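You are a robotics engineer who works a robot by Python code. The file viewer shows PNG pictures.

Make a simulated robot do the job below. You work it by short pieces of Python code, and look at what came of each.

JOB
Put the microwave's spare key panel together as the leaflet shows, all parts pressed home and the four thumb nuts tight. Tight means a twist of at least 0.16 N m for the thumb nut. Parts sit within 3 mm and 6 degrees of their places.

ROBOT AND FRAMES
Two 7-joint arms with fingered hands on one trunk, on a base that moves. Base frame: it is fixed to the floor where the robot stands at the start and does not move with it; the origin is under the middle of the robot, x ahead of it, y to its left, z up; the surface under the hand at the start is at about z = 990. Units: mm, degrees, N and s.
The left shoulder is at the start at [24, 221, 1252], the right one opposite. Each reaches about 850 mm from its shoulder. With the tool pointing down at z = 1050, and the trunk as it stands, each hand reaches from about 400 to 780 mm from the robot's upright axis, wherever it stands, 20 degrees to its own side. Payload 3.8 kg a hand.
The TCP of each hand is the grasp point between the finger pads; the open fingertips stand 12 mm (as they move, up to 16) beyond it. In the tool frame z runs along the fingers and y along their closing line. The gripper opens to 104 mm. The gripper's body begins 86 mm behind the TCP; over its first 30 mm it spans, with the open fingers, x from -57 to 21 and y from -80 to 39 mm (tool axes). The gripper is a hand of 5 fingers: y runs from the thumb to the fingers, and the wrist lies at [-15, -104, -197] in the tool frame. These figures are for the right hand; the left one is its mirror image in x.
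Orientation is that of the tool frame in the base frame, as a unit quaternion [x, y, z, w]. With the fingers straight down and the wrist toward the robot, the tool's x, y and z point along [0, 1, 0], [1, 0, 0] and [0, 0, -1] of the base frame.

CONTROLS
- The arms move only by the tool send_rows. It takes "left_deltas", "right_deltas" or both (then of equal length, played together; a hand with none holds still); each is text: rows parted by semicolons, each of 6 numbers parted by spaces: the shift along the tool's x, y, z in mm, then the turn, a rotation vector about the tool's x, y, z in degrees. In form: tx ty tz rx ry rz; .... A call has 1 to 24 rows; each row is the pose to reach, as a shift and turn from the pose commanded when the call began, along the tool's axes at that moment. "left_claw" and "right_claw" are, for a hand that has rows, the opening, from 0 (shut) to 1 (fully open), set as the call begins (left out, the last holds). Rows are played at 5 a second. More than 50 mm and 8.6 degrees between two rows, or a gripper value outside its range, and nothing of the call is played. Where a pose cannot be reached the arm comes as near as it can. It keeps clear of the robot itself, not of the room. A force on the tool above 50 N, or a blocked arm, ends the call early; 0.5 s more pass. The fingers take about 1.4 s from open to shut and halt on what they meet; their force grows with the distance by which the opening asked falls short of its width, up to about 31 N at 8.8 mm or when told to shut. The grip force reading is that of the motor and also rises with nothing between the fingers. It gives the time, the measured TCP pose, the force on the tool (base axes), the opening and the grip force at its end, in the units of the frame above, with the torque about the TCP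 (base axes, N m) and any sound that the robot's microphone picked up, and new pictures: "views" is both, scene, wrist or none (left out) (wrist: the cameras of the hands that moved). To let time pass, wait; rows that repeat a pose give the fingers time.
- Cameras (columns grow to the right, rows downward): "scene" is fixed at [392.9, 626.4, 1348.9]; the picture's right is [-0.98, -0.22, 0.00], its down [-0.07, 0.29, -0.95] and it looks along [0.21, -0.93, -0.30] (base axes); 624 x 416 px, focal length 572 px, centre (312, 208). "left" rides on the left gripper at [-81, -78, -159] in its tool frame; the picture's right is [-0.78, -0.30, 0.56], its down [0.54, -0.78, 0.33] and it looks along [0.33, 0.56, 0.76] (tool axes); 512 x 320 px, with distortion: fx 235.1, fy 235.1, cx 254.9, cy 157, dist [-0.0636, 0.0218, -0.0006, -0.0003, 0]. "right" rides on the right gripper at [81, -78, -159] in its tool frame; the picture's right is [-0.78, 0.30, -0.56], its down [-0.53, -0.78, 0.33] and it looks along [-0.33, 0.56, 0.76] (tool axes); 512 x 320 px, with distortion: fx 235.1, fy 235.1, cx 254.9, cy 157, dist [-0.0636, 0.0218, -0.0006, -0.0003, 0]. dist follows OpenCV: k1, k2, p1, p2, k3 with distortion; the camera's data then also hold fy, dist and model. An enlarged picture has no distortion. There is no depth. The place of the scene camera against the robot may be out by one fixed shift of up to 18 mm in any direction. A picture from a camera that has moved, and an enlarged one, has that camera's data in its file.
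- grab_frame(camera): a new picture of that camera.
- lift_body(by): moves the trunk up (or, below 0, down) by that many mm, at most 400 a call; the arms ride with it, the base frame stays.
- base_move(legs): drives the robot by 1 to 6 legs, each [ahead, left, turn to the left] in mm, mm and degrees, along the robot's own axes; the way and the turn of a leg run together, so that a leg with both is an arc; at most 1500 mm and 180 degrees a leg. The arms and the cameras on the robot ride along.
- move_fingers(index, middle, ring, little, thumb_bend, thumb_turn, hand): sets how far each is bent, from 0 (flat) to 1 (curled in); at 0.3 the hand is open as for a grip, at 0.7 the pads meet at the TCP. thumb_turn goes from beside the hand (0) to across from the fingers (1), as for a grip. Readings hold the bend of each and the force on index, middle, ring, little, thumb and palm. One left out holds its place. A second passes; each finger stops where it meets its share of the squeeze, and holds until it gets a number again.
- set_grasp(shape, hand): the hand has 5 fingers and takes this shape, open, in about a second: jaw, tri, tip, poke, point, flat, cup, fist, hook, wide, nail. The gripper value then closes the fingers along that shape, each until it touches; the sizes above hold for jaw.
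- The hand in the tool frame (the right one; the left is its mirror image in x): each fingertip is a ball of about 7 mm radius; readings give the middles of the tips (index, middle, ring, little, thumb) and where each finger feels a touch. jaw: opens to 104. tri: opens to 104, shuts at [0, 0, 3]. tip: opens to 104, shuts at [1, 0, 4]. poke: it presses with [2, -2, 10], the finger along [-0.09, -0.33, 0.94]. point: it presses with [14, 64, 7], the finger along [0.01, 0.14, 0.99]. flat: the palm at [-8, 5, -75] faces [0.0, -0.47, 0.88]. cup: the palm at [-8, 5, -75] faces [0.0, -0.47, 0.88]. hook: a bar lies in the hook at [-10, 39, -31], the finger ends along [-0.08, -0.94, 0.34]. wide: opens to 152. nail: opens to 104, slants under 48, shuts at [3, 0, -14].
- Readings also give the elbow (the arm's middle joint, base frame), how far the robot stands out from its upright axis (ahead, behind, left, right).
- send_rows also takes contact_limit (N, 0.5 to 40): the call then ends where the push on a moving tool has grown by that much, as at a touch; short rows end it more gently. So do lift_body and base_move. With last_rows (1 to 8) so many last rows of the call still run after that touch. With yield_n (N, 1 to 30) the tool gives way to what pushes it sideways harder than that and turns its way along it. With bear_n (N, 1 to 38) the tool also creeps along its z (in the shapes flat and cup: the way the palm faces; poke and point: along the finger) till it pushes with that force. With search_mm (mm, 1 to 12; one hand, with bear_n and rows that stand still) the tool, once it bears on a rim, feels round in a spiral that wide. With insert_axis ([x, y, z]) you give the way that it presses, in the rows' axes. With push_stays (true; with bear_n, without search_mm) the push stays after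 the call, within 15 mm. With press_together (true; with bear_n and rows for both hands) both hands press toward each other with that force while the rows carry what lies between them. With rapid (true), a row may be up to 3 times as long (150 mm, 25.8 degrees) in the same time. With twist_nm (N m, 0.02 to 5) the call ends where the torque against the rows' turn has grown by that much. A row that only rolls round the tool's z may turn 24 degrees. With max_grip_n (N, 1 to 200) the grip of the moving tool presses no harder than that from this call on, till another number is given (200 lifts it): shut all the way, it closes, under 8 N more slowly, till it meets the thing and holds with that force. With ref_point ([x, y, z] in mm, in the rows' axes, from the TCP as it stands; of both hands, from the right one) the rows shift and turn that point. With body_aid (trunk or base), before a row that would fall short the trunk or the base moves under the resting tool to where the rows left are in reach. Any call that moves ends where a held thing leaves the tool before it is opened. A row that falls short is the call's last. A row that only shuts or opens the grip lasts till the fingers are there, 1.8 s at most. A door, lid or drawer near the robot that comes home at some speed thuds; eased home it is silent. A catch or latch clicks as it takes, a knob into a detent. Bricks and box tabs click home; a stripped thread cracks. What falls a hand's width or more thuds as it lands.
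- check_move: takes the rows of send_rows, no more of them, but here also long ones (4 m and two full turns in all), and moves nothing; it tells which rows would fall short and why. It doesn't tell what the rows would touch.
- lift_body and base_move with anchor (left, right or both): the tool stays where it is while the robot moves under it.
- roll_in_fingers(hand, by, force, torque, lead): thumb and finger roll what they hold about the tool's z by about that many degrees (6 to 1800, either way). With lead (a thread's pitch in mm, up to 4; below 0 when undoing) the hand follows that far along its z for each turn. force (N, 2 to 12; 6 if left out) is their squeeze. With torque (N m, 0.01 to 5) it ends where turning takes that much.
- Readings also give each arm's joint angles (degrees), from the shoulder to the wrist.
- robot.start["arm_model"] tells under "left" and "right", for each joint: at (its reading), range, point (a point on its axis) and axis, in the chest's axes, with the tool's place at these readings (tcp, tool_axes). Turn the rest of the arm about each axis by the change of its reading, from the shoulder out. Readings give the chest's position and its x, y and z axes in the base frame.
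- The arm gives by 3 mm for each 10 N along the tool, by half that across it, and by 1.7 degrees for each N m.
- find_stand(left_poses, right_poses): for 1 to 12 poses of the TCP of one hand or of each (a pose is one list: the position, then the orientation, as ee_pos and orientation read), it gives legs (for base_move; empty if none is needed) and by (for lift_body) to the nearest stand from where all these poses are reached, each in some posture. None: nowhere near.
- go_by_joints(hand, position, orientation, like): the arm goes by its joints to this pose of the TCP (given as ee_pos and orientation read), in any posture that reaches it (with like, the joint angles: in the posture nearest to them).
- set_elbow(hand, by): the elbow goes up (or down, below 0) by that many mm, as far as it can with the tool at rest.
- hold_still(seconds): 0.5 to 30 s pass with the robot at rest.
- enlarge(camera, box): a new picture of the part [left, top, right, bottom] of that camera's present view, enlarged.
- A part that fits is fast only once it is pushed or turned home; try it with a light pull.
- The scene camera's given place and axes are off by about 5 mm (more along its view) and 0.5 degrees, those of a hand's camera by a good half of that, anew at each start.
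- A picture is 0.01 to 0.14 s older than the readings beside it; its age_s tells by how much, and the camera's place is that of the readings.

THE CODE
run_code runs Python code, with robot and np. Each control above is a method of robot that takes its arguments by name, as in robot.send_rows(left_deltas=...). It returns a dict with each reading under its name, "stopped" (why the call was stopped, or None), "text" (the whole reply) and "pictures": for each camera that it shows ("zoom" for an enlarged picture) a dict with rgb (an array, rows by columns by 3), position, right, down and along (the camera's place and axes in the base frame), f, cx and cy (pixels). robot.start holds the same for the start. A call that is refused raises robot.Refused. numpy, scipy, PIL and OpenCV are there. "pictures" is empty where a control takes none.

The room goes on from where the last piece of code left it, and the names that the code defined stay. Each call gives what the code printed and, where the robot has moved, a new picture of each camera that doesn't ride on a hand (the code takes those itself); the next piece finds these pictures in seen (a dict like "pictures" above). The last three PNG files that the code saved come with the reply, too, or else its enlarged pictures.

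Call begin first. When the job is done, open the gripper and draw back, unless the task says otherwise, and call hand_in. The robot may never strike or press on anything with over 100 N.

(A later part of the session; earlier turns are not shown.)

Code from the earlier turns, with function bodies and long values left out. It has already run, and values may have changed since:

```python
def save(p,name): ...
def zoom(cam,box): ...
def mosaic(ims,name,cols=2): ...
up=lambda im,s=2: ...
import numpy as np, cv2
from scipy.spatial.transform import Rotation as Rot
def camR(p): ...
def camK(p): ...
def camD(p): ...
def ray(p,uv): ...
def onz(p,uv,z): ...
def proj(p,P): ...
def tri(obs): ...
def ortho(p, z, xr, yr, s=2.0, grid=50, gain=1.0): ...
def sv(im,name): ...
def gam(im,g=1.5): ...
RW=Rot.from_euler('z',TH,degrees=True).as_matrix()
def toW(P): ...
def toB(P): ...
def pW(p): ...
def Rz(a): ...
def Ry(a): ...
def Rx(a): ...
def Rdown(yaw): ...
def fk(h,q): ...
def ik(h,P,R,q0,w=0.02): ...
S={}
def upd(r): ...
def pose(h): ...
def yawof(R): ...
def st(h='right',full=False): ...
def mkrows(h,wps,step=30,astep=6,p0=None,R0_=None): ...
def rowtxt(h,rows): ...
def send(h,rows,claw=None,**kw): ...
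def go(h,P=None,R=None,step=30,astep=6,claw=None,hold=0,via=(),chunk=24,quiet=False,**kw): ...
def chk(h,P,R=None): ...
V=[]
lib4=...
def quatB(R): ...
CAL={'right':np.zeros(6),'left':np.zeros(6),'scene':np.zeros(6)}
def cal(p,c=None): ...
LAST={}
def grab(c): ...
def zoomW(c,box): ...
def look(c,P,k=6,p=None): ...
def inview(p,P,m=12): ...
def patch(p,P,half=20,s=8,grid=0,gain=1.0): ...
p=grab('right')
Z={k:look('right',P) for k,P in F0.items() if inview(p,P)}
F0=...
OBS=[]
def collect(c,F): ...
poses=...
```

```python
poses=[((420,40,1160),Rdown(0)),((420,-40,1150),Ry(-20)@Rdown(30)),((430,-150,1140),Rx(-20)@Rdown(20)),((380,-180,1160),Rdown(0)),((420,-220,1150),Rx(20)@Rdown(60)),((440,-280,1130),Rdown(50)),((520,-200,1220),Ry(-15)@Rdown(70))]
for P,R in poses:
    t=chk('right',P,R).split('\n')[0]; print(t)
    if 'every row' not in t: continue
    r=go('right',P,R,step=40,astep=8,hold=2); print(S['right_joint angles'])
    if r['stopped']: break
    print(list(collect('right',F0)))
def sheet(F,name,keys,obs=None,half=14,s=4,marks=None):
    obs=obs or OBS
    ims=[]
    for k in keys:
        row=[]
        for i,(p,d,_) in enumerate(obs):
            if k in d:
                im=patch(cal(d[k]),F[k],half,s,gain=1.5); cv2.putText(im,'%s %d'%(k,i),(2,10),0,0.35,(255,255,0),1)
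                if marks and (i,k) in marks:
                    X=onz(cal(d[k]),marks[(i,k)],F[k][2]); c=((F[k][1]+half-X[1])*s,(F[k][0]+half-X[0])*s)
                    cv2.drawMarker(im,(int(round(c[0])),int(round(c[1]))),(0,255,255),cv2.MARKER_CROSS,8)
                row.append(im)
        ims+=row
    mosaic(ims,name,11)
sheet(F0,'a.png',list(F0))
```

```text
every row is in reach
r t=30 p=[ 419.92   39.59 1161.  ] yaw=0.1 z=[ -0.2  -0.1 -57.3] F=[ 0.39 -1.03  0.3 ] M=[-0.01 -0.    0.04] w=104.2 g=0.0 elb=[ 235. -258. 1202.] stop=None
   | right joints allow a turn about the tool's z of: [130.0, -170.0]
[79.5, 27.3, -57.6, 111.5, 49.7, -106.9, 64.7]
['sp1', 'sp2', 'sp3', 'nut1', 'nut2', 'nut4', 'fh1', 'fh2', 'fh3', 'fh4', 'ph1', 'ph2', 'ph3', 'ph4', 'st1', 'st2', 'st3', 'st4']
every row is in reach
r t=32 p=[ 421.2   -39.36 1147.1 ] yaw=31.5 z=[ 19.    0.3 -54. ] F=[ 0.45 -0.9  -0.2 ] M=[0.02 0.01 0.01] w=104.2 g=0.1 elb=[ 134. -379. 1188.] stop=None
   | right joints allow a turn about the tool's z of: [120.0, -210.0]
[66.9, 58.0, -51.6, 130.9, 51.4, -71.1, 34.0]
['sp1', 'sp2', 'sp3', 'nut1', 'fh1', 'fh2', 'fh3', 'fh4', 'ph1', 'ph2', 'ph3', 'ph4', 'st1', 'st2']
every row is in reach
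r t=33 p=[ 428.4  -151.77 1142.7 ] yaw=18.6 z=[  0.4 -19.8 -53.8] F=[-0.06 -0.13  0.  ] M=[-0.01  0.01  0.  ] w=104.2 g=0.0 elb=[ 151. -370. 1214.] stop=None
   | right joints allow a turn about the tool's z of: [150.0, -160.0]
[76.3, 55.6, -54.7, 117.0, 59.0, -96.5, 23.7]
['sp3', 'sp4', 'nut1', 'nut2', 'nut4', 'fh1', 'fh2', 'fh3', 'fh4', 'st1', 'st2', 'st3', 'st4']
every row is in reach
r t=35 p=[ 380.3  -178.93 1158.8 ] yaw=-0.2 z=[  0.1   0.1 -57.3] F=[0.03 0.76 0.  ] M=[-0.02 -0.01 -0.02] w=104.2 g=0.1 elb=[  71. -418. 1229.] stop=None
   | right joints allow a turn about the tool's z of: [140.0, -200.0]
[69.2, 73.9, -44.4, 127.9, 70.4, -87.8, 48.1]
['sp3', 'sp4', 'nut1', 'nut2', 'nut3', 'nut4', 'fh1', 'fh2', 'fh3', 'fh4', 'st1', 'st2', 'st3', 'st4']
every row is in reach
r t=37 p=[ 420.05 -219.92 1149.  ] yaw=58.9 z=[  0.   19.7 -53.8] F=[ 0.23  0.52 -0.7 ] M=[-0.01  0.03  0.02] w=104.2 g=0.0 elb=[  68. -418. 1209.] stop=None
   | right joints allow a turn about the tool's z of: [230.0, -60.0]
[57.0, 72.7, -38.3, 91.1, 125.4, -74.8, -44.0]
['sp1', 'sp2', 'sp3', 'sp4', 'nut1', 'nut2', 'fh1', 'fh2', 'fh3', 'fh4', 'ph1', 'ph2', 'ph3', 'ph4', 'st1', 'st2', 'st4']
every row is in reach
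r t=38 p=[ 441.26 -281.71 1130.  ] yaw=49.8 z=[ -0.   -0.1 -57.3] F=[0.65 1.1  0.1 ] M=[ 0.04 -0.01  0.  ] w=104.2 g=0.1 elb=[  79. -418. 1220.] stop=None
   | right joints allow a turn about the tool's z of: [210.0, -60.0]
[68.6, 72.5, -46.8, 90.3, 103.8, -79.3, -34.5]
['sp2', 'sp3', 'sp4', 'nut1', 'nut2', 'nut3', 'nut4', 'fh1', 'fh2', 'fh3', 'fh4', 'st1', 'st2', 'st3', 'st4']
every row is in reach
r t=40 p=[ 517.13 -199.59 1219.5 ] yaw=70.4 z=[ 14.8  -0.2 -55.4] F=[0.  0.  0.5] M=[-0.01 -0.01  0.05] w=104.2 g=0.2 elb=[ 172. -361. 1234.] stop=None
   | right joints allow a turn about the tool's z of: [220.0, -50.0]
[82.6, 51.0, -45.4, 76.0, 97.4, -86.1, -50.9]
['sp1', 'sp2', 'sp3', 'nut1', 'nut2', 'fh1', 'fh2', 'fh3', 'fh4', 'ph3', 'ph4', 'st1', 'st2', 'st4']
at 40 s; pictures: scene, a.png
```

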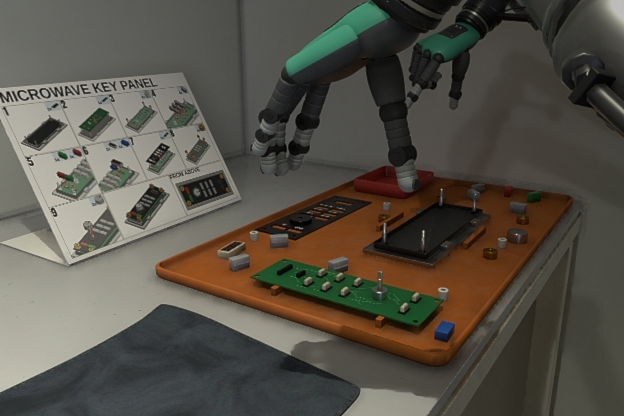

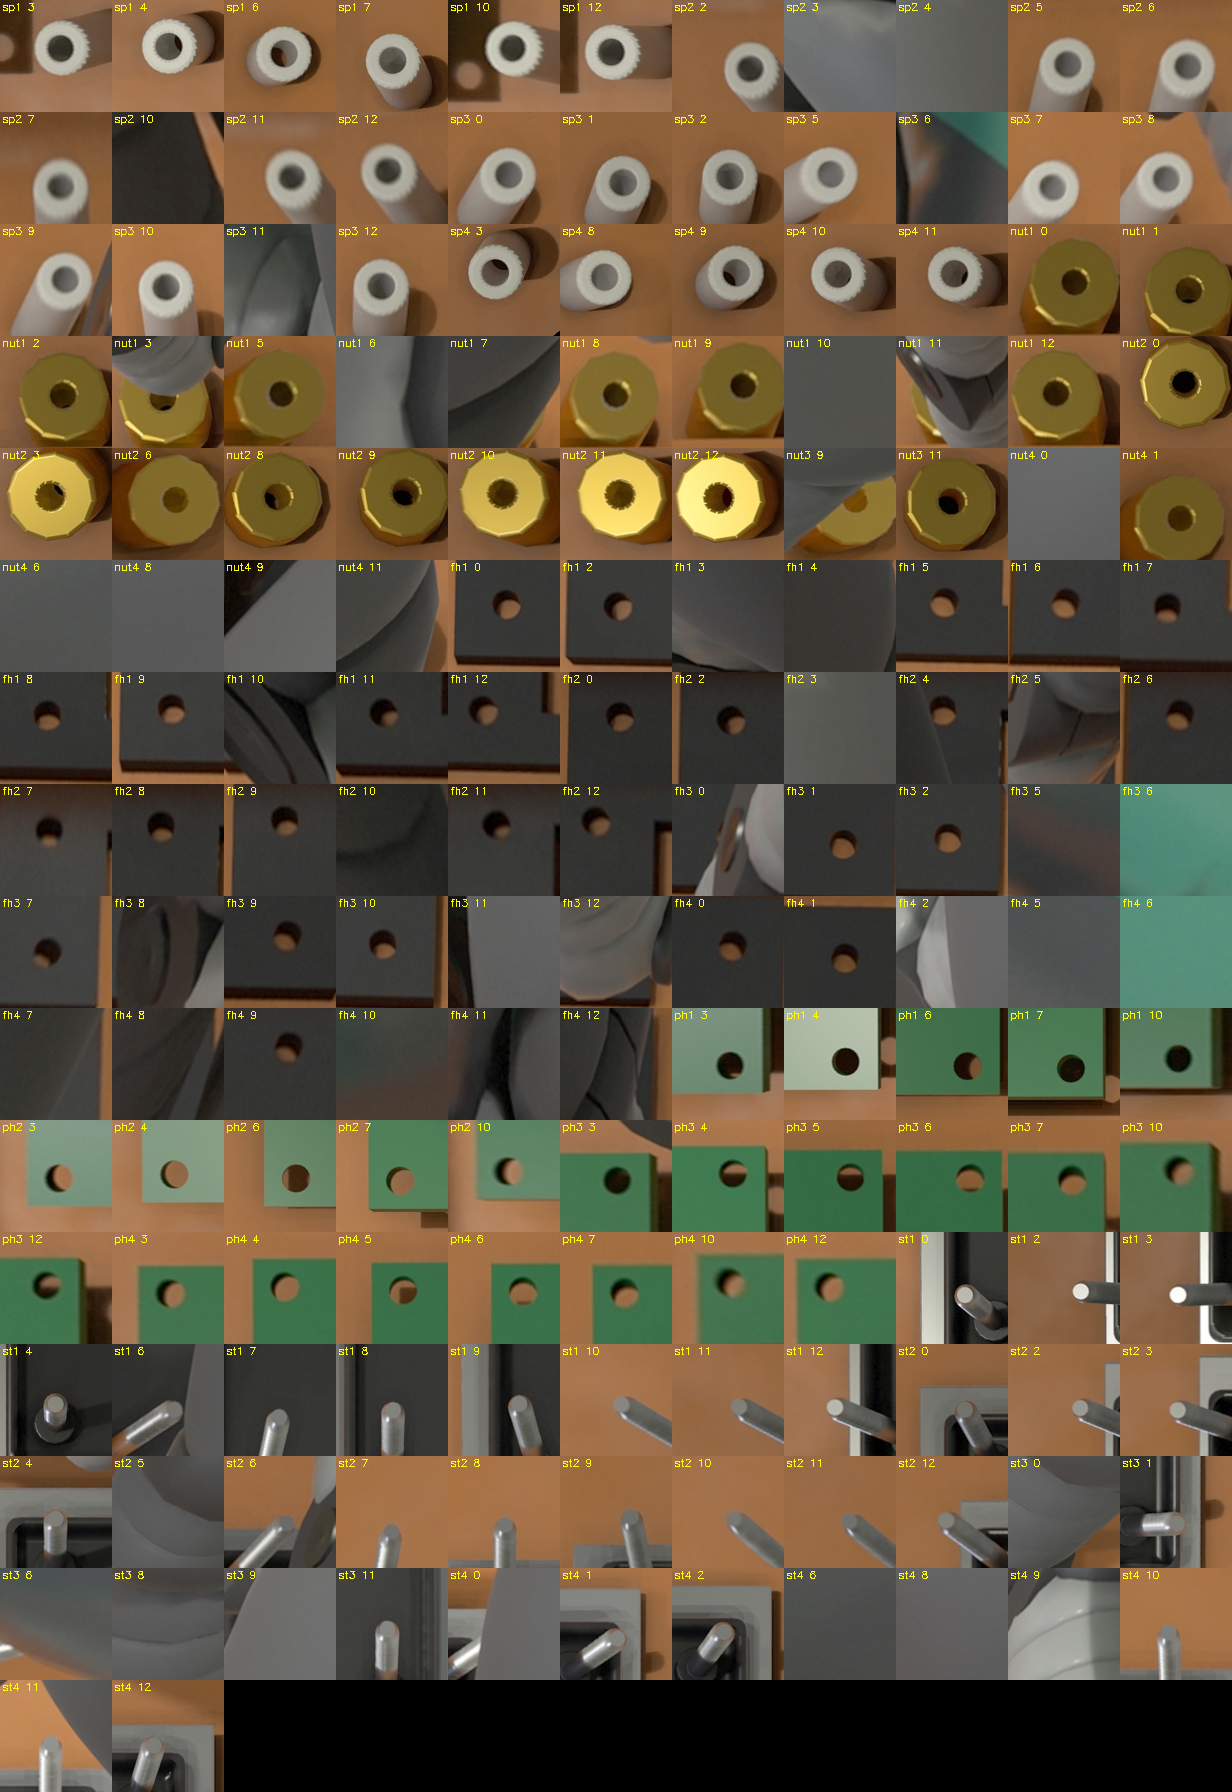

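```python
lib5=r'''
from scipy.optimize import least_squares, minimize
from scipy.ndimage import map_coordinates, gaussian_filter
def findcirc(p,P,r,mode='dark',half=12,s=10,search=7,chan=None,d=0.35):
    im=patch(p,P,half,s).astype(float)
    if chan=='green': g=(im[...,1]-im[...,0])/(im.sum(2)+30)*300+0.2*im[...,1]
    elif chan=='blue': g=im[...,2]
    else: g=im.mean(2)
    g=gaussian_filter(g,1.0)
    a=np.linspace(0,2*np.pi,48,endpoint=False); ca,sa=np.cos(a),np.sin(a)
    def diffs(cx,cy,rr):
        cx=np.asarray(cx)[...,None];cy=np.asarray(cy)[...,None]
        o=map_coordinates(g,[cy+(rr+d)*s*sa,cx+(rr+d)*s*ca],order=1,mode='nearest')
        i=map_coordinates(g,[cy+(rr-d)*s*sa,cx+(rr-d)*s*ca],order=1,mode='nearest')
        return o-i
    def score(cx,cy,rr):
        D=diffs(cx,cy,rr)
        if mode=='bright': D=-D
        if mode=='abs': D=np.abs(D)
        return (np.sign(D)*np.sqrt(np.abs(D)+1)-np.sign(D)).mean(-1)
    c=half*s; gx,gy=np.meshgrid(np.arange(c-search*s,c+search*s,2.),np.arange(c-search*s,c+search*s,2.))
    sc=score(gx,gy,r); k=np.unravel_index(sc.argmax(),sc.shape)
    o=minimize(lambda x:-score(x[0],x[1],x[2]/s),[gx[k],gy[k],r*s],method='Nelder-Mead',options=dict(initial_simplex=np.array([gx[k],gy[k],r*s])+np.vstack([np.zeros(3),np.eye(3)*1.5])))
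    cx,cy,rr=o.x
    X=np.array([P[0]+half-cy/s,P[1]+half-cx/s,P[2]])
    return X,rr/s,-o.fun,proj(p,X)[0]
'''
open('lib5.py','w').write(lib5); exec(lib5)
spec={'sp':(3.3,'dark','blue'),'ph':(3.4,'dark','green'),'st':(1.9,'abs',None),'nu':(3.1,'dark',None)}
M={}
for i,(p,d,_) in enumerate(OBS):
    for k,z in d.items():
        if k[:2] in spec:
            r_,mode,ch=spec[k[:2]]
            X,rr,sc,uv=findcirc(z,F0[k],r_,mode,chan=ch)
            M[(i,k)]=(uv,rr,sc)
for k in F0:
    print(k,[(i,round(m[1],2),round(m[2],1)) for (i,kk),m in M.items() if kk==k])
sheet(F0,'a.png',[k for k in F0 if k[:2] in spec],marks={k:m[0] for k,m in M.items()})
```

```text
sp1 [(3, np.float64(3.35), np.float64(9.3)), (4, np.float64(3.45), np.float64(9.7)), (6, np.float64(3.41), np.float64(8.5)), (7, np.float64(3.41), np.float64(8.3)), (10, np.float64(3.31), np.float64(9.0)), (12, np.float64(3.4), np.float64(9.4))]
sp2 [(2, np.float64(3.3), np.float64(7.4)), (3, np.float64(3.05), np.float64(0.5)), (4, np.float64(3.34), np.float64(0.2)), (5, np.float64(3.35), np.float64(7.0)), (6, np.float64(3.33), np.float64(6.8)), (7, np.float64(3.26), np.float64(6.0)), (10, np.float64(3.35), np.float64(1.0)), (11, np.float64(3.28), np.float64(6.7)), (12, np.float64(3.31), np.float64(6.8))]
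sp3 [(0, np.float64(3.39), np.float64(7.4)), (1, np.float64(3.41), np.float64(7.0)), (2, np.float64(3.4), np.float64(7.3)), (5, np.float64(3.36), np.float64(6.7)), (6, np.float64(3.46), np.float64(0.9)), (7, np.float64(3.31), np.float64(7.0)), (8, np.float64(3.33), np.float64(7.0)), (9, np.float64(3.36), np.float64(7.2)), (10, np.float64(3.34), np.float64(8.4)), (11, np.float64(3.01), np.float64(1.6)), (12, np.float64(3.4), np.float64(7.8))]
sp4 [(3, np.float64(3.43), np.float64(8.6)), (8, np.float64(3.44), np.float64(7.4)), (9, np.float64(3.42), np.float64(7.6)), (10, np.float64(3.43), np.float64(8.5)), (11, np.float64(3.42), np.float64(8.5))]
nut1 [(0, np.float64(3.2), np.float64(5.5)), (1, np.float64(3.26), np.float64(5.4)), (2, np.float64(3.25), np.float64(5.7)), (3, np.float64(3.25), np.float64(3.8)), (5, np.float64(3.1), np.float64(5.4)), (6, np.float64(2.64), np.float64(1.7)), (7, np.float64(2.87), np.float64(1.1)), (8, np.float64(3.09), np.float64(6.1)), (9, np.float64(3.13), np.float64(5.6)), (10, np.float64(2.98), np.float64(0.2)), (11, np.float64(2.84), np.float64(2.7)), (12, np.float64(3.23), np.float64(6.0))]
nut2 [(0, np.float64(3.41), np.float64(5.9)), (3, np.float64(3.68), np.float64(8.4)), (6, np.float64(3.23), np.float64(4.8)), (8, np.float64(3.29), np.float64(5.1)), (9, np.float64(3.35), np.float64(5.1)), (10, np.float64(3.73), np.float64(8.0)), (11, np.float64(3.75), np.float64(9.5)), (12, np.float64(3.78), np.float64(10.4))]
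nut3 [(9, np.float64(2.64), np.float64(3.0)), (11, np.float64(3.28), np.float64(5.2))]
nut4 [(0, np.float64(2.9), np.float64(0.2)), (1, np.float64(3.17), np.float64(4.9)), (6, np.float64(3.02), np.float64(0.2)), (8, np.float64(3.0), np.float64(0.2)), (9, np.float64(2.87), np.float64(1.0)), (11, np.float64(3.29), np.float64(1.2))]
fh1 []
fh2 []
fh3 []
fh4 []
ph1 [(3, np.float64(2.85), np.float64(5.8)), (4, np.float64(3.4), np.float64(5.7)), (6, np.float64(3.32), np.float64(9.3)), (7, np.float64(3.11), np.float64(7.6)), (10, np.float64(2.67), np.float64(5.5))]
ph2 [(3, np.float64(3.05), np.float64(6.8)), (4, np.float64(3.22), np.float64(7.3)), (6, np.float64(3.4), np.float64(8.7)), (7, np.float64(3.3), np.float64(8.3)), (10, np.float64(3.1), np.float64(6.9))]
ph3 [(3, np.float64(2.72), np.float64(7.1)), (4, np.float64(2.95), np.float64(8.6)), (5, np.float64(3.04), np.float64(9.3)), (6, np.float64(3.17), np.float64(8.5)), (7, np.float64(3.12), np.float64(7.8)), (10, np.float64(3.06), np.float64(7.0)), (12, np.float64(2.73), np.float64(7.4))]
ph4 [(3, np.float64(3.23), np.float64(7.6)), (4, np.float64(3.34), np.float64(8.6)), (5, np.float64(3.25), np.float64(9.1)), (6, np.float64(3.25), np.float64(8.6)), (7, np.float64(3.11), np.float64(7.6)), (10, np.float64(3.01), np.float64(6.9)), (12, np.float64(3.28), np.float64(7.8))]
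st1 [(0, np.float64(2.02), np.float64(8.8)), (2, np.float64(1.97), np.float64(11.7)), (3, np.float64(2.02), np.float64(12.7)), (4, np.float64(1.9), np.float64(5.1)), (6, np.float64(1.82), np.float64(5.2)), (7, np.float64(1.99), np.float64(5.2)), (8, np.float64(2.14), np.float64(5.3)), (9, np.float64(2.17), np.float64(5.5)), (10, np.float64(0.5), np.float64(8.7)), (11, np.float64(1.96), np.float64(3.6)), (12, np.float64(1.99), np.float64(8.1))]
st2 [(0, np.float64(1.88), np.float64(4.2)), (2, np.float64(1.94), np.float64(6.1)), (3, np.float64(1.96), np.float64(7.1)), (4, np.float64(1.93), np.float64(4.4)), (5, np.float64(1.9), np.float64(1.2)), (6, np.float64(0.7), np.float64(7.0)), (7, np.float64(1.89), np.float64(2.7)), (8, np.float64(1.62), np.float64(4.2)), (9, np.float64(1.96), np.float64(3.5)), (10, np.float64(0.5), np.float64(8.0)), (11, np.float64(0.46), np.float64(8.6)), (12, np.float64(2.0), np.float64(3.8))]
st3 [(0, np.float64(1.72), np.float64(1.0)), (1, np.float64(2.27), np.float64(6.1)), (6, np.float64(1.87), np.float64(1.1)), (8, np.float64(1.77), np.float64(1.0)), (9, np.float64(1.85), np.float64(1.6)), (11, np.float64(1.85), np.float64(4.8))]
st4 [(0, np.float64(1.62), np.float64(6.5)), (1, np.float64(1.82), np.float64(5.7)), (2, np.float64(1.45), np.float64(6.2)), (6, np.float64(1.79), np.float64(0.4)), (8, np.float64(1.98), np.float64(0.4)), (9, np.float64(1.85), np.float64(2.8)), (10, np.float64(1.91), np.float64(4.7)), (11, np.float64(1.79), np.float64(4.8)), (12, np.float64(1.84), np.float64(4.9))]
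at 40 s; pictures: a.png
```

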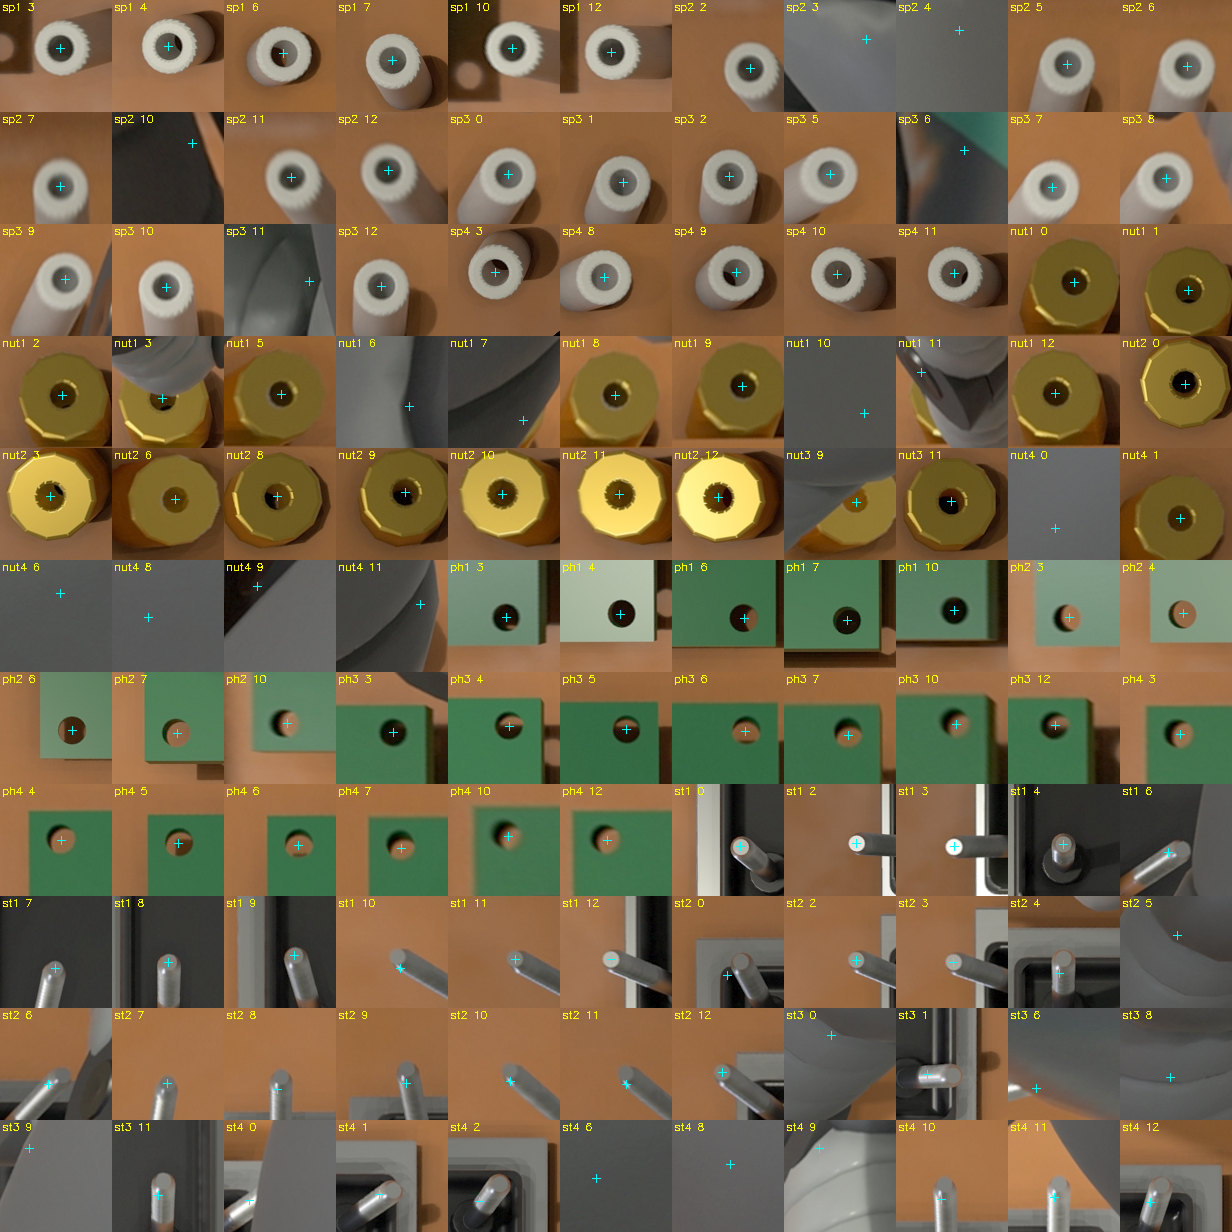

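```python
good={}
for (i,k),(uv,rr,sc) in M.items():
    if k[:2]=='sp' and sc>5: good[(i,k)]=(uv,1.0)
    if k[:2]=='nu' and sc>4.5: good[(i,k)]=(uv,0.6)
    if k[:2]=='ph' and sc>5: good[(i,k)]=(uv,0.5 if rr>3.2 else 0.25)
    if (k,i) in [('st1',0),('st1',2),('st1',3),('st1',4),('st1',12),('st2',2),('st2',3),('st2',12),('st1',9),('st1',8)]: good[(i,k)]=(uv,1.0)
def bundle(good,OBS,F0,cam='right',perview=0,fixF=None):
    keys=sorted({k for i,k in good if sum(1 for j,kk in good if kk==k)>=2 or (fixF and k in fixF)})
    free=[k for k in keys if not(fixF and k in fixF)]
    views=sorted({i for i,k in good})
    def unpack(x):
        F=dict(fixF or {}); F.update({k:x[6+3*j:9+3*j] for j,k in enumerate(free)})
        pv=x[6+3*len(free):].reshape(-1,6) if perview else None
        return x[:6],F,pv
    items=[(i,k,uv,w) for (i,k),(uv,w) in good.items() if k in keys]
    def f(x,raw=False):
        c,F,pv=unpack(x); out=[]
        for i,k,uv,w in items:
            z=cal(OBS[i][1][k],c+(pv[views.index(i)] if perview else 0))
            dist=(F[k]-z['position'])@z['along']
            out.append((proj(z,F[k])[0]-uv)*dist/z['f']*(1 if raw else w))
        out=np.concatenate(out)
        if raw: return out.reshape(-1,2)
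        pri=[c[:3]/3*0.1,c[3:]/0.4*0.1]
        if perview: pri+=[(pv/np.array([0.2,0.2,0.2,0.03,0.03,0.03])*0.1).ravel()]
        return np.concatenate([out]+pri)
    x0=np.r_[np.zeros(6),np.array([F0[k] for k in free],float).ravel(),np.zeros(6*len(views) if perview else 0)]
    s=least_squares(f,x0,loss='soft_l1',f_scale=0.3)
    c,F,pv=unpack(s.x); e=f(s.x,True)
    cov=np.linalg.inv(s.jac.T@s.jac)*np.mean(s.fun**2)
    print('cal',c,'sd',np.sqrt(np.diag(cov))[:6],'rms',np.sqrt((e**2).mean()))
    for v in views:
        ee=np.array([e[j] for j,it in enumerate(items) if it[0]==v]); print(v,len(ee),ee.mean(0),ee.std(0), pv[views.index(v)] if perview else '')
    return c,F
c,F=bundle(good,OBS,F0)
for k in F: print(k,F[k])
c2,F2=bundle(good,OBS,F0,perview=1)
for k in F2: print(k,F2[k])
```

```text
cal [-0.76 -0.88  1.14 -0.49 -0.59 -0.14] sd [1.06 0.9  0.86 0.14 0.16 0.08] rms 0.6382207363936364
0 4 [-0.01 -0.13] [0.16 0.21] 
1 2 [ 0.73 -0.03] [0.03 0.07] 
2 5 [ 0.08 -0.99] [0.09 0.11] 
3 9 [ 0.43 -0.46] [0.37 0.46] 
4 6 [-0.47 -0.44] [0.44 0.32] 
5 5 [0.15 0.59] [0.22 0.45] 
6 7 [-0.37 -0.48] [0.32 0.28] 
7 7 [0.43 0.52] [0.25 0.61] 
8 5 [0.69 0.01] [0.41 0.5 ] 
9 5 [-1.19  0.36] [0.3  0.13] 
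10 8 [0.3  0.52] [0.64 0.6 ] 
11 3 [ 0.12 -0.52] [0.31 0.32] 
12 9 [-0.53  0.47] [0.46 0.27] 
nut1 [ 593.66 -193.65 1004.68]
nut2 [ 372.33 -126.23 1006.7 ]
ph1 [ 375.2    90.06 1006.36]
ph2 [ 375.28  156.86 1004.7 ]
ph3 [ 617.76   91.44 1004.59]
ph4 [ 617.83  157.57 1003.84]
sp1 [ 379.76   55.45 1006.93]
sp2 [ 736.34   18.07 1004.15]
sp3 [ 622.91 -262.29 1006.5 ]
sp4 [ 370.06 -181.66 1009.09]
st1 [ 456.94  -52.5  1044.52]
st2 [ 522.55  -52.67 1043.97]
cal [-2.71  1.38  0.31 -0.02 -0.19 -0.02] sd [0.4  0.27 0.41 0.04 0.04 0.04] rms 0.10093056262030675
0 4 [-0.02 -0.01] [0.05 0.04] [-0.25  0.01  0.15  0.   -0.04  0.  ]
1 2 [ 0.01 -0.03] [0.01 0.  ] [ 0.05 -0.16  0.    0.02  0.01  0.01]
2 5 [ 0.01 -0.02] [0.02 0.04] [ 0.26 -0.77 -0.39  0.1   0.02  0.04]
3 9 [-0.  0.] [0.1  0.13] [ 0.36 -0.11 -0.19  0.02  0.04  0.01]
4 6 [-0.06  0.02] [0.13 0.1 ] [-0.25 -0.69  0.36  0.03 -0.02  0.03]
5 5 [0.02 0.05] [0.05 0.07] [ 0.22  0.27  0.04 -0.04  0.04 -0.01]
6 7 [-0.01 -0.03] [0.1  0.06] [-0.17 -0.14  0.12  0.03 -0.04 -0.03]
7 7 [ 0.01 -0.06] [0.1  0.08] [ 0.54  0.01 -0.06 -0.01  0.07 -0.04]
8 5 [0.   0.01] [0.09 0.06] [ 0.39  0.17  0.15  0.01  0.03 -0.05]
9 5 [-0.07  0.02] [0.12 0.08] [-1.38  0.37  0.01 -0.07 -0.06  0.03]
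10 8 [ 0.04 -0.08] [0.17 0.13] [-0.01  0.56 -0.44 -0.03 -0.02 -0.02]
11 3 [ 0.01 -0.04] [0.07 0.07] [-0.06 -0.24 -0.11 -0.01 -0.    0.06]
12 9 [-0.03  0.03] [0.08 0.06] [-0.34  0.54  0.31 -0.05 -0.02 -0.03]
nut1 [ 593.59 -193.12 1006.22]
nut2 [ 372.55 -125.97 1006.34]
ph1 [ 375.33   90.44 1008.17]
ph2 [ 375.34  156.5  1007.33]
ph3 [ 617.37   91.65 1007.46]
ph4 [ 616.92  157.5  1007.4 ]
sp1 [ 379.93   55.8  1007.98]
sp2 [ 735.99   18.6  1008.38]
sp3 [ 622.72 -261.43 1008.46]
sp4 [ 370.   -181.13 1008.34]
st1 [ 456.61  -52.2  1044.95]
st2 [ 522.68  -51.67 1044.27]
at 40 s; pictures: none, as the robot has not moved
```

```python
CAL['right']=c2.copy(); F1={k:np.array(v) for k,v in F2.items()}
go('right',(400,-230,1080),30,step=40,astep=8,hold=2)
def visoff(keys=('sp4','nut2')):
    p=grab('right'); out=[]
    for k in keys:
        z=look('right',F1[k]); r_,mode,ch=spec[k[:2]]
        X,rr,sc,uv=findcirc(z,F1[k],r_,mode,chan=ch,search=4); out.append((X-F1[k])[:2])
    return np.array(out)
print([inview(grab('right'),F1[k]) for k in ('sp4','nut2')])
def rel(h,d,**kw):
    p,R=pose(h); return send(h,[(p+np.array(d,float),R)]*kw.pop('n',2),**kw)
cmd=np.zeros(3)
for d in [(0,0,0),(0,0,0),(0.5,0,0),(0.5,0,0),(1,0,0),(-1,0,0),(-1,0,0),(0,1,0),(0,1,0),(0,-1,0),(0,-1,0),(0,0,5),(0,0,-5)]:
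    rel('right',d); cmd+=d; o=visoff(); p,R=pose('right')
    print(cmd,'read',p,'yaw %.2f'%yawof(R),'vis',p[:2]-o[0],p[:2]-o[1],'cam',LAST['right']['raw']['along']*57.3)
sv(LAST['right']['rgb'],'a.png')
```

```text
r t=42 p=[ 402.17 -229.46 1079.6 ] yaw=30.2 z=[  0.1   0.2 -57.3] F=[ 0.6   0.12 -0.2 ] M=[0.05 0.03 0.  ] w=104.2 g=0.0 elb=[  20. -430. 1236.] stop=None
   | right joints allow a turn about the tool's z of: [170.0, -170.0]
[np.True_, np.True_]
[0. 0. 0.] read [ 401.98 -229.53 1079.9 ] yaw 30.19 vis [ 401.77 -229.75] [ 401.73 -229.77] cam [ 37.3   -0.29 -43.49]
[0. 0. 0.] read [ 401.95 -229.43 1080.  ] yaw 30.19 vis [ 401.79 -229.73] [ 401.73 -229.69] cam [ 37.31  -0.28 -43.49]
[0.5 0.  0. ] read [ 401.75 -229.19 1080.7 ] yaw 30.19 vis [ 401.85 -228.68] [ 401.84 -228.87] cam [ 37.22  -0.35 -43.57]
[1. 0. 0.] read [ 401.84 -229.15 1080.7 ] yaw 30.19 vis [ 401.96 -228.65] [ 401.92 -228.85] cam [ 37.22  -0.35 -43.57]
[2. 0. 0.] read [ 403.52 -230.76 1081.6 ] yaw 30.19 vis [ 402.82 -230.36] [ 402.79 -230.46] cam [ 37.26  -0.37 -43.53]
[1. 0. 0.] read [ 402.5  -230.61 1080.5 ] yaw 30.19 vis [ 403.1  -230.71] [ 403.   -230.95] cam [ 37.18  -0.43 -43.6 ]
[0. 0. 0.] read [ 400.89 -229.19 1081.3 ] yaw 30.19 vis [ 401.9  -229.18] [ 401.84 -229.22] cam [ 37.21  -0.41 -43.57]
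[0. 1. 0.] read [ 402.19 -228.38 1081.1 ] yaw 30.19 vis [ 401.53 -228.38] [ 401.58 -228.42] cam [ 37.27  -0.36 -43.53]
[0. 2. 0.] read [ 400.81 -227.83 1082.2 ] yaw 30.19 vis [ 400.39 -227.84] [ 400.34 -227.86] cam [ 37.31  -0.36 -43.5 ]
[0. 1. 0.] read [ 402.62 -228.96 1083.3 ] yaw 30.19 vis [ 403.78 -229.11] [ 403.73 -228.9 ] cam [ 37.14  -0.27 -43.63]
[0. 0. 0.] read [ 400.11 -229.38 1081.4 ] yaw 30.19 vis [ 401.1  -229.31] [ 400.99 -229.51] cam [ 37.27  -0.32 -43.53]
[0. 0. 5.] read [ 399.7  -229.43 1088.2 ] yaw 30.19 vis [ 399.48 -228.71] [ 399.47 -228.35] cam [ 37.2   -0.39 -43.58]
[0. 0. 0.] read [ 400.86 -229.1  1082.7 ] yaw 30.19 vis [ 401.31 -229.25] [ 401.3  -229.15] cam [ 37.24  -0.38 -43.55]
at 49 s; pictures: scene, a.png
```

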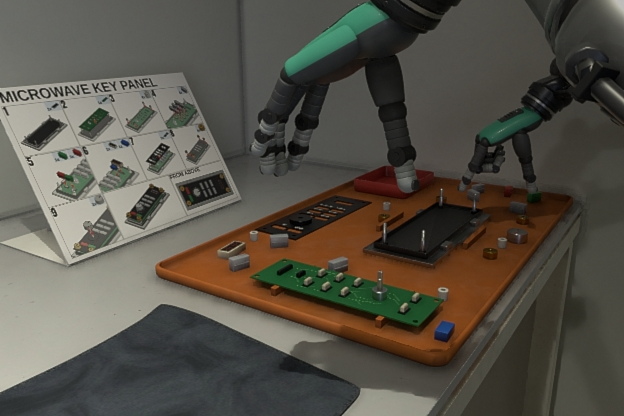

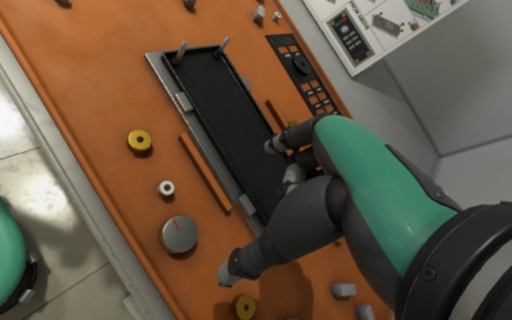

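```python
lib6=r'''
def locate(c,keys,F=None,verbose=False,search=3):
    F=F or F1
    p=grab(c); ms=[]
    for k in keys:
        if not inview(p,F[k],8): continue
        z=look(c,F[k]); r_,mode,ch=spec[k[:2]]
        X,rr,sc,uv=findcirc(z,F[k],r_,mode,chan=ch,search=search)
        if verbose: print(k,X-F[k],round(rr,2),round(sc,1))
        if sc>4.5: ms.append((k,z,uv))
    def f(x):
        out=[]
        for k,z,uv in ms:
            zz=cal(z,CAL[c]+x); dist=(F[k]-zz['position'])@zz['along']
            out.append((proj(zz,F[k])[0]-uv)*dist/zz['f']/0.12)
        return np.concatenate(out+[x[:3]/0.7,x[3:]/0.06])
    s=least_squares(f,np.zeros(6),loss='soft_l1',f_scale=2)
    q=cal(p,CAL[c]+s.x); P,R=pose(c)
    Pt=q['position']+camR(q)@camR(p).T@(P-p['position'])
    return Pt,s.x,len(ms),np.sqrt(np.mean(s.fun[:2*len(ms)]**2))*0.12
'''
open('lib6.py','w').write(lib6); exec(lib6)
KK=['sp4','nut2','sp2','sp1','nut1']
print(locate('right',KK,verbose=True))
cmd=np.zeros(3)
for d in [(0,0,0),(3,0,0),(0,0,0),(-3,0,0),(0,3,0),(0,-3,0),(0,0,-10),(0,0,10),(0,0,-10),(0,0,10),(1,0,0),(1,0,0),(1,0,0),(-3,0,0)]:
    rel('right',d,n=4); cmd+=d; Pt,x,n,e=locate('right',KK); p,R=pose('right')
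    print(cmd,'read-cmd',p-cmd,'vis-cmd',Pt-cmd,'vis-read',Pt-p,n,round(e,2),toW(S['right_elbow']).round(),toW(S['chest position']))
```

```text
sp4 [-0.47  0.17  0.  ] 3.45 7.9
nut2 [-0.44  0.05  0.  ] 3.63 6.4
sp2 [-1.27 -0.63  0.  ] 3.3 6.7
nut1 [-0.67  0.28  0.  ] 3.14 1.6
(array([ 401.19, -229.25, 1083.1 ]), array([ 0.48, -0.01, -0.11,  0.04,  0.01, -0.03]), 3, np.float64(0.01455058871206064))
[0. 0. 0.] read-cmd [ 400.82 -229.   1082.8 ] vis-cmd [ 401.14 -229.08 1083.22] vis-read [ 0.32 -0.07  0.42] 3 0.02 [  23. -432. 1239.] [ -69.79   77.75 1253.6 ]
[3. 0. 0.] read-cmd [ 401.14 -229.57 1081.7 ] vis-cmd [ 400.78 -228.69 1081.5 ] vis-read [-0.36  0.88 -0.2 ] 3 0.04 [  24. -430. 1238.] [ -69.88   77.72 1253.6 ]
[3. 0. 0.] read-cmd [ 401.17 -229.66 1081.6 ] vis-cmd [ 400.83 -228.87 1081.35] vis-read [-0.34  0.79 -0.25] 3 0.05 [  24. -430. 1238.] [ -69.75   77.66 1253.6 ]
[0. 0. 0.] read-cmd [ 401.48 -228.76 1081.3 ] vis-cmd [ 401.72 -228.56 1081.09] vis-read [ 0.24  0.2  -0.21] 3 0.02 [  20. -433. 1236.] [ -69.66   77.69 1253.6 ]
[0. 3. 0.] read-cmd [ 401.05 -228.92 1082.6 ] vis-cmd [ 400.71 -228.6  1081.98] vis-read [-0.34  0.33 -0.62] 3 0.04 [  21. -433. 1237.] [ -69.75   77.66 1253.6 ]
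[0. 0. 0.] read-cmd [ 401.31 -228.6  1081.  ] vis-cmd [ 402.03 -228.31 1081.88] vis-read [0.71 0.29 0.88] 3 0.02 [  21. -430. 1238.] [ -69.69   77.79 1253.6 ]
[  0.   0. -10.] read-cmd [ 400.81 -229.54 1082.6 ] vis-cmd [ 399.97 -230.86 1082.92] vis-read [-0.84 -1.32  0.32] 3 0.03 [  20. -432. 1239.] [ -69.79   77.75 1253.6 ]
[0. 0. 0.] read-cmd [ 401.58 -229.04 1081.3 ] vis-cmd [ 401.27 -229.12 1081.19] vis-read [-0.32 -0.09 -0.11] 3 0.02 [  21. -432. 1237.] [ -69.75   77.66 1253.6 ]
[  0.   0. -10.] read-cmd [ 400.82 -229.   1082.9 ] vis-cmd [ 401.43 -229.12 1082.68] vis-read [ 0.6  -0.12 -0.22] 3 0.03 [  17. -433. 1237.] [ -69.79   77.75 1253.6 ]
[0. 0. 0.] read-cmd [ 399.74 -229.52 1081.4 ] vis-cmd [ 399.32 -228.61 1081.5 ] vis-read [-0.42  0.91  0.1 ] 3 0.03 [  19. -429. 1237.] [ -69.75   77.66 1253.6 ]
[1. 0. 0.] read-cmd [ 401.45 -229.35 1083.2 ] vis-cmd [ 402.9  -229.43 1083.73] vis-read [ 1.45 -0.08  0.53] 3 0.02 [  24. -431. 1239.] [ -69.79   77.75 1253.6 ]
[2. 0. 0.] read-cmd [ 400.77 -230.19 1081.7 ] vis-cmd [ 401.68 -230.7  1082.39] vis-read [ 0.91 -0.5   0.69] 3 0.03 [  25. -430. 1237.] [ -69.79   77.75 1253.6 ]
[3. 0. 0.] read-cmd [ 400.1 -229.1 1081.1] vis-cmd [ 399.68 -228.53 1081.04] vis-read [-0.43  0.57 -0.06] 3 0.02 [  22. -431. 1236.] [ -69.75   77.66 1253.6 ]
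[0. 0. 0.] read-cmd [ 401.18 -229.94 1082.4 ] vis-cmd [ 401.45 -231.33 1081.64] vis-read [ 0.28 -1.39 -0.76] 3 0.03 [  22. -430. 1235.] [ -69.69   77.79 1253.6 ]
at 62 s; pictures: scene, 396_zoom.png, 397_zoom.png, 398_zoom.png
```

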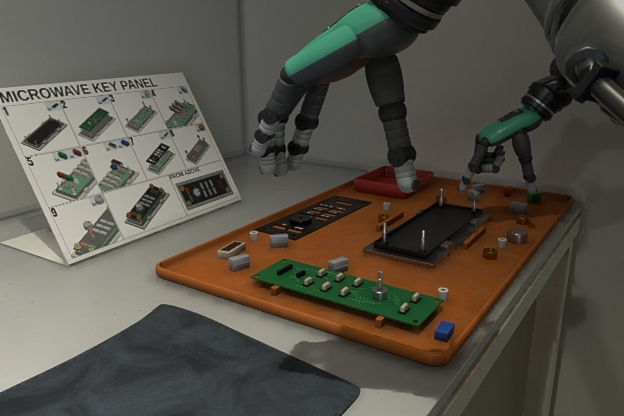

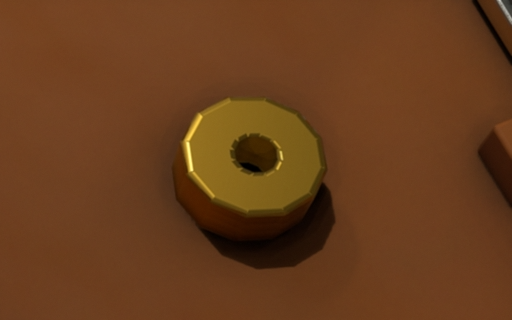

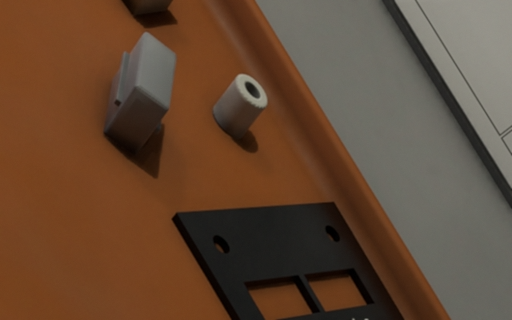

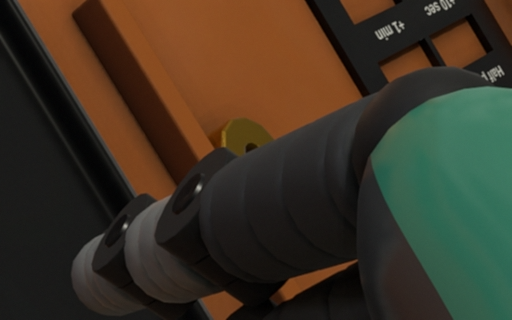

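```python
lib7=r'''
CMD={}
def reset(h,v=0.6):
    p,R=pose(h); CMD[h]=dict(p=p.copy(),R=R.copy(),v=np.full(3,v),vr=0.02)
def cpose(h): return CMD[h]['p'].copy(),CMD[h]['R'].copy()
def filt(h,q=0.01,qr=0.0005):
    c=CMD[h]; p,R=pose(h); c['v']=c['v']+q; c['vr']+=qr
    K=c['v']/(c['v']+0.6); c['p']=c['p']+K*(p-c['p']); c['v']=c['v']*(1-K)
    K=c['vr']/(c['vr']+0.02); c['R']=c['R']@Rot.from_rotvec(K*Rot.from_matrix(c['R'].T@R).as_rotvec()).as_matrix(); c['vr']*=1-K
def mkrows(h,wps,step=30,astep=6):
    pc,Rc=cpose(h); rows=[]
    for P,R in wps:
        if R is not None and np.isscalar(R): R=Rdown(R)
        P=pc if P is None else np.array(P,float); R=Rc if R is None else R
        rv=Rot.from_matrix(Rc.T@R).as_rotvec()
        n=max(1,int(np.ceil(max(np.linalg.norm(P-pc)/step,np.degrees(np.linalg.norm(rv))/astep)-1e-6)))
        for i in range(1,n+1): rows.append((pc+(P-pc)*i/n,Rc@Rot.from_rotvec(rv*i/n).as_matrix()))
        pc,Rc=P,R
    return rows
def rowtxt(h,rows):
    p0,R0_=cpose(h)
    return '; '.join(' '.join('%.3f'%x for x in np.r_[R0_.T@(p-p0),np.degrees(Rot.from_matrix(R0_.T@r).as_rotvec())]) for p,r in rows)
def send(h,rows,claw=None,**kw):
    a={h+'_deltas':rowtxt(h,rows)}
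    if claw is not None: a[h+'_claw']=float(np.clip(claw,0,1))
    a.update(kw); p0,R0_=cpose(h)
    r=upd(robot.send_rows(**a)); p,R=pose(h)
    Fv=toW(S[h+'_contact_force'])
    c=CMD[h]; c['p'],c['R']=rows[-1][0].copy(),rows[-1][1].copy()
    if r['stopped'] or 'search_mm' in kw or 'yield_n' in kw or 'body_aid' in kw:
        reset(h)
        if np.linalg.norm(Fv)>2: CMD[h]['p']-=Fv*np.array([0.15,0.15,0.3])
    elif 'bear_n' in kw:
        c['p'][2]=p[2]-0.3*Fv[2]; c['v'][2]=1.0
    elif np.linalg.norm(Fv)<2.5:
        if np.linalg.norm(p-c['p'])>4.5: print('  !! off command by',p-c['p']); reset(h)
        else:
            d=np.linalg.norm(c['p']-p0); a_=np.degrees(Rot.from_matrix(R0_.T@c['R']).magnitude())
            filt(h,0.01+(0.002*d)**2+(0.005*a_)**2,0.0003+(0.001*a_)**2)
    return r
def rel(h,d,n=2,**kw):
    p,R=cpose(h); return go(h,p+np.array(d,float),None,hold=n-1,**kw)
def hold(h,n=2,claw=None,**kw):
    return send(h,[cpose(h)]*n,claw,**kw)
def st(h='right',full=False):
    p,R=pose(h)
    s='%s t=%.0f p=%s (-cmd %s) yaw=%.1f z=%s F=%s M=%s w=%.1f g=%.1f elb=%s stop=%s'%(h[0],S['time_s'],p.round(1),(p-CMD[h]['p']).round(1),yawof(R),np.round(R[:2,2]*57.3,1),toW(S[h+'_contact_force']).round(1),toW(S[h+'_moment']),S[h+'_gripper_width'],S[h+'_gripper_force'],toW(S[h+'_elbow']).round(),S['stopped'])
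    if full: s+='\n   q=%s ff=%s tips=%s'%(S[h+'_joint angles'],S[h+'_finger forces'],S[h+'_fingertips'])
    print(s)
    extra=[l for l in S['text'].split('\n') if 'joints allow' not in l and not any(l.startswith(k) for k in ('time_s','left_','right_','trunk travel','robot x','stands out','chest '))]
    if extra: print('   |',' | '.join(extra))
'''
open('lib7.py','w').write(lib7); exec(lib7)
reset('left');reset('right')
go('right',(400,-229,1120),None)
F1['st3']=np.array([456,-294.2,1044.6]);F1['st4']=np.array([522,-294,1044.6])
n0=len(OBS)
for P,yaw in [((500,-380,1100),10),((560,-375,1100),10),((540,-380,1100),60),((560,-140,1100),0),((500,-135,1100),0)]:
    go('right',P,yaw,step=40,astep=8,hold=2); print(list(collect('right',{k:F1[k] for k in ('st1','st2','st3','st4','nut1','sp3','sp4','nut2','sp2')})))
ims=[]
for i in range(n0,len(OBS)):
    for k in ('st1','st2','st3','st4'):
        if k in OBS[i][1]:
            im=patch(OBS[i][1][k],F1[k],12,10,grid=0,gain=1.4); cv2.putText(im,'%s %d'%(k,i),(2,12),0,0.45,(255,255,0),1); cv2.drawMarker(im,(120,120),(0,255,255),cv2.MARKER_CROSS,8); ims.append(im)
mosaic(ims,'a.png',5)
```

```text
r t=62 p=[ 398.8 -227.2 1120.5] (-cmd [-0.6  0.9  0.2]) yaw=30.2 z=[0.1 0.2] F=[ 0.3  0.2 -0.3] M=[ 0.03  0.01 -0.01] w=104.2 g=0.0 elb=[  28. -431. 1239.] stop=None
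r t=64 p=[ 499.8 -380.9 1099.9] (-cmd [-0.1 -0.5 -0.1]) yaw=10.0 z=[-0.4 -0. ] F=[ 0.8 -0.4 -0.1] M=[ 0.01 -0.01 -0.02] w=104.2 g=0.1 elb=[  82. -412. 1214.] stop=None
['st3', 'st4', 'nut1', 'sp3']
r t=65 p=[ 560.7 -375.7 1100.9] (-cmd [ 0.5 -0.5  0.6]) yaw=10.0 z=[0.1 0.1] F=[-0.2 -1.1 -0.4] M=[-0.01 -0.01 -0.03] w=104.2 g=0.0 elb=[ 145. -374. 1209.] stop=None
['st3', 'st4', 'nut1', 'sp3']
r t=67 p=[ 541.8 -378.3 1097.8] (-cmd [ 1.2  1.2 -1.5]) yaw=56.4 z=[ 0.1 -0. ] F=[ 0.   0.  -0.2] M=[ 0.   -0.01 -0.02] w=104.2 g=0.1 elb=[ 220. -296. 1276.] stop=None
   | right hand out of reach, approached as far as the arm can: row 7 (row 7: the arm is stretched; short by 1.0 mm and 4.0 degrees)
['st3', 'st4', 'nut1', 'sp3', 'sp4']
  !! off command by [13.17 -0.79 -1.  ]
r t=70 p=[ 573.2 -140.8 1099. ] (-cmd [0. 0. 0.]) yaw=-3.1 z=[-0.1 -0.1] F=[-0.2  0.   0. ] M=[-0.02 -0.02  0.02] w=104.2 g=0.1 elb=[ 206. -300. 1169.] stop=None
['st2', 'st4', 'nut1', 'sp3', 'sp2']
r t=71 p=[ 500.1 -135.9 1100.1] (-cmd [ 0.1 -0.4  0. ]) yaw=0.3 z=[-0.   0.2] F=[ 0.3 -0.8  0.4] M=[-0.01  0.02 -0.01] w=104.2 g=0.1 elb=[ 166. -341. 1158.] stop=None
['st1', 'st2', 'st4', 'nut1', 'sp3', 'sp2']
at 71 s; pictures: scene, a.png
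```

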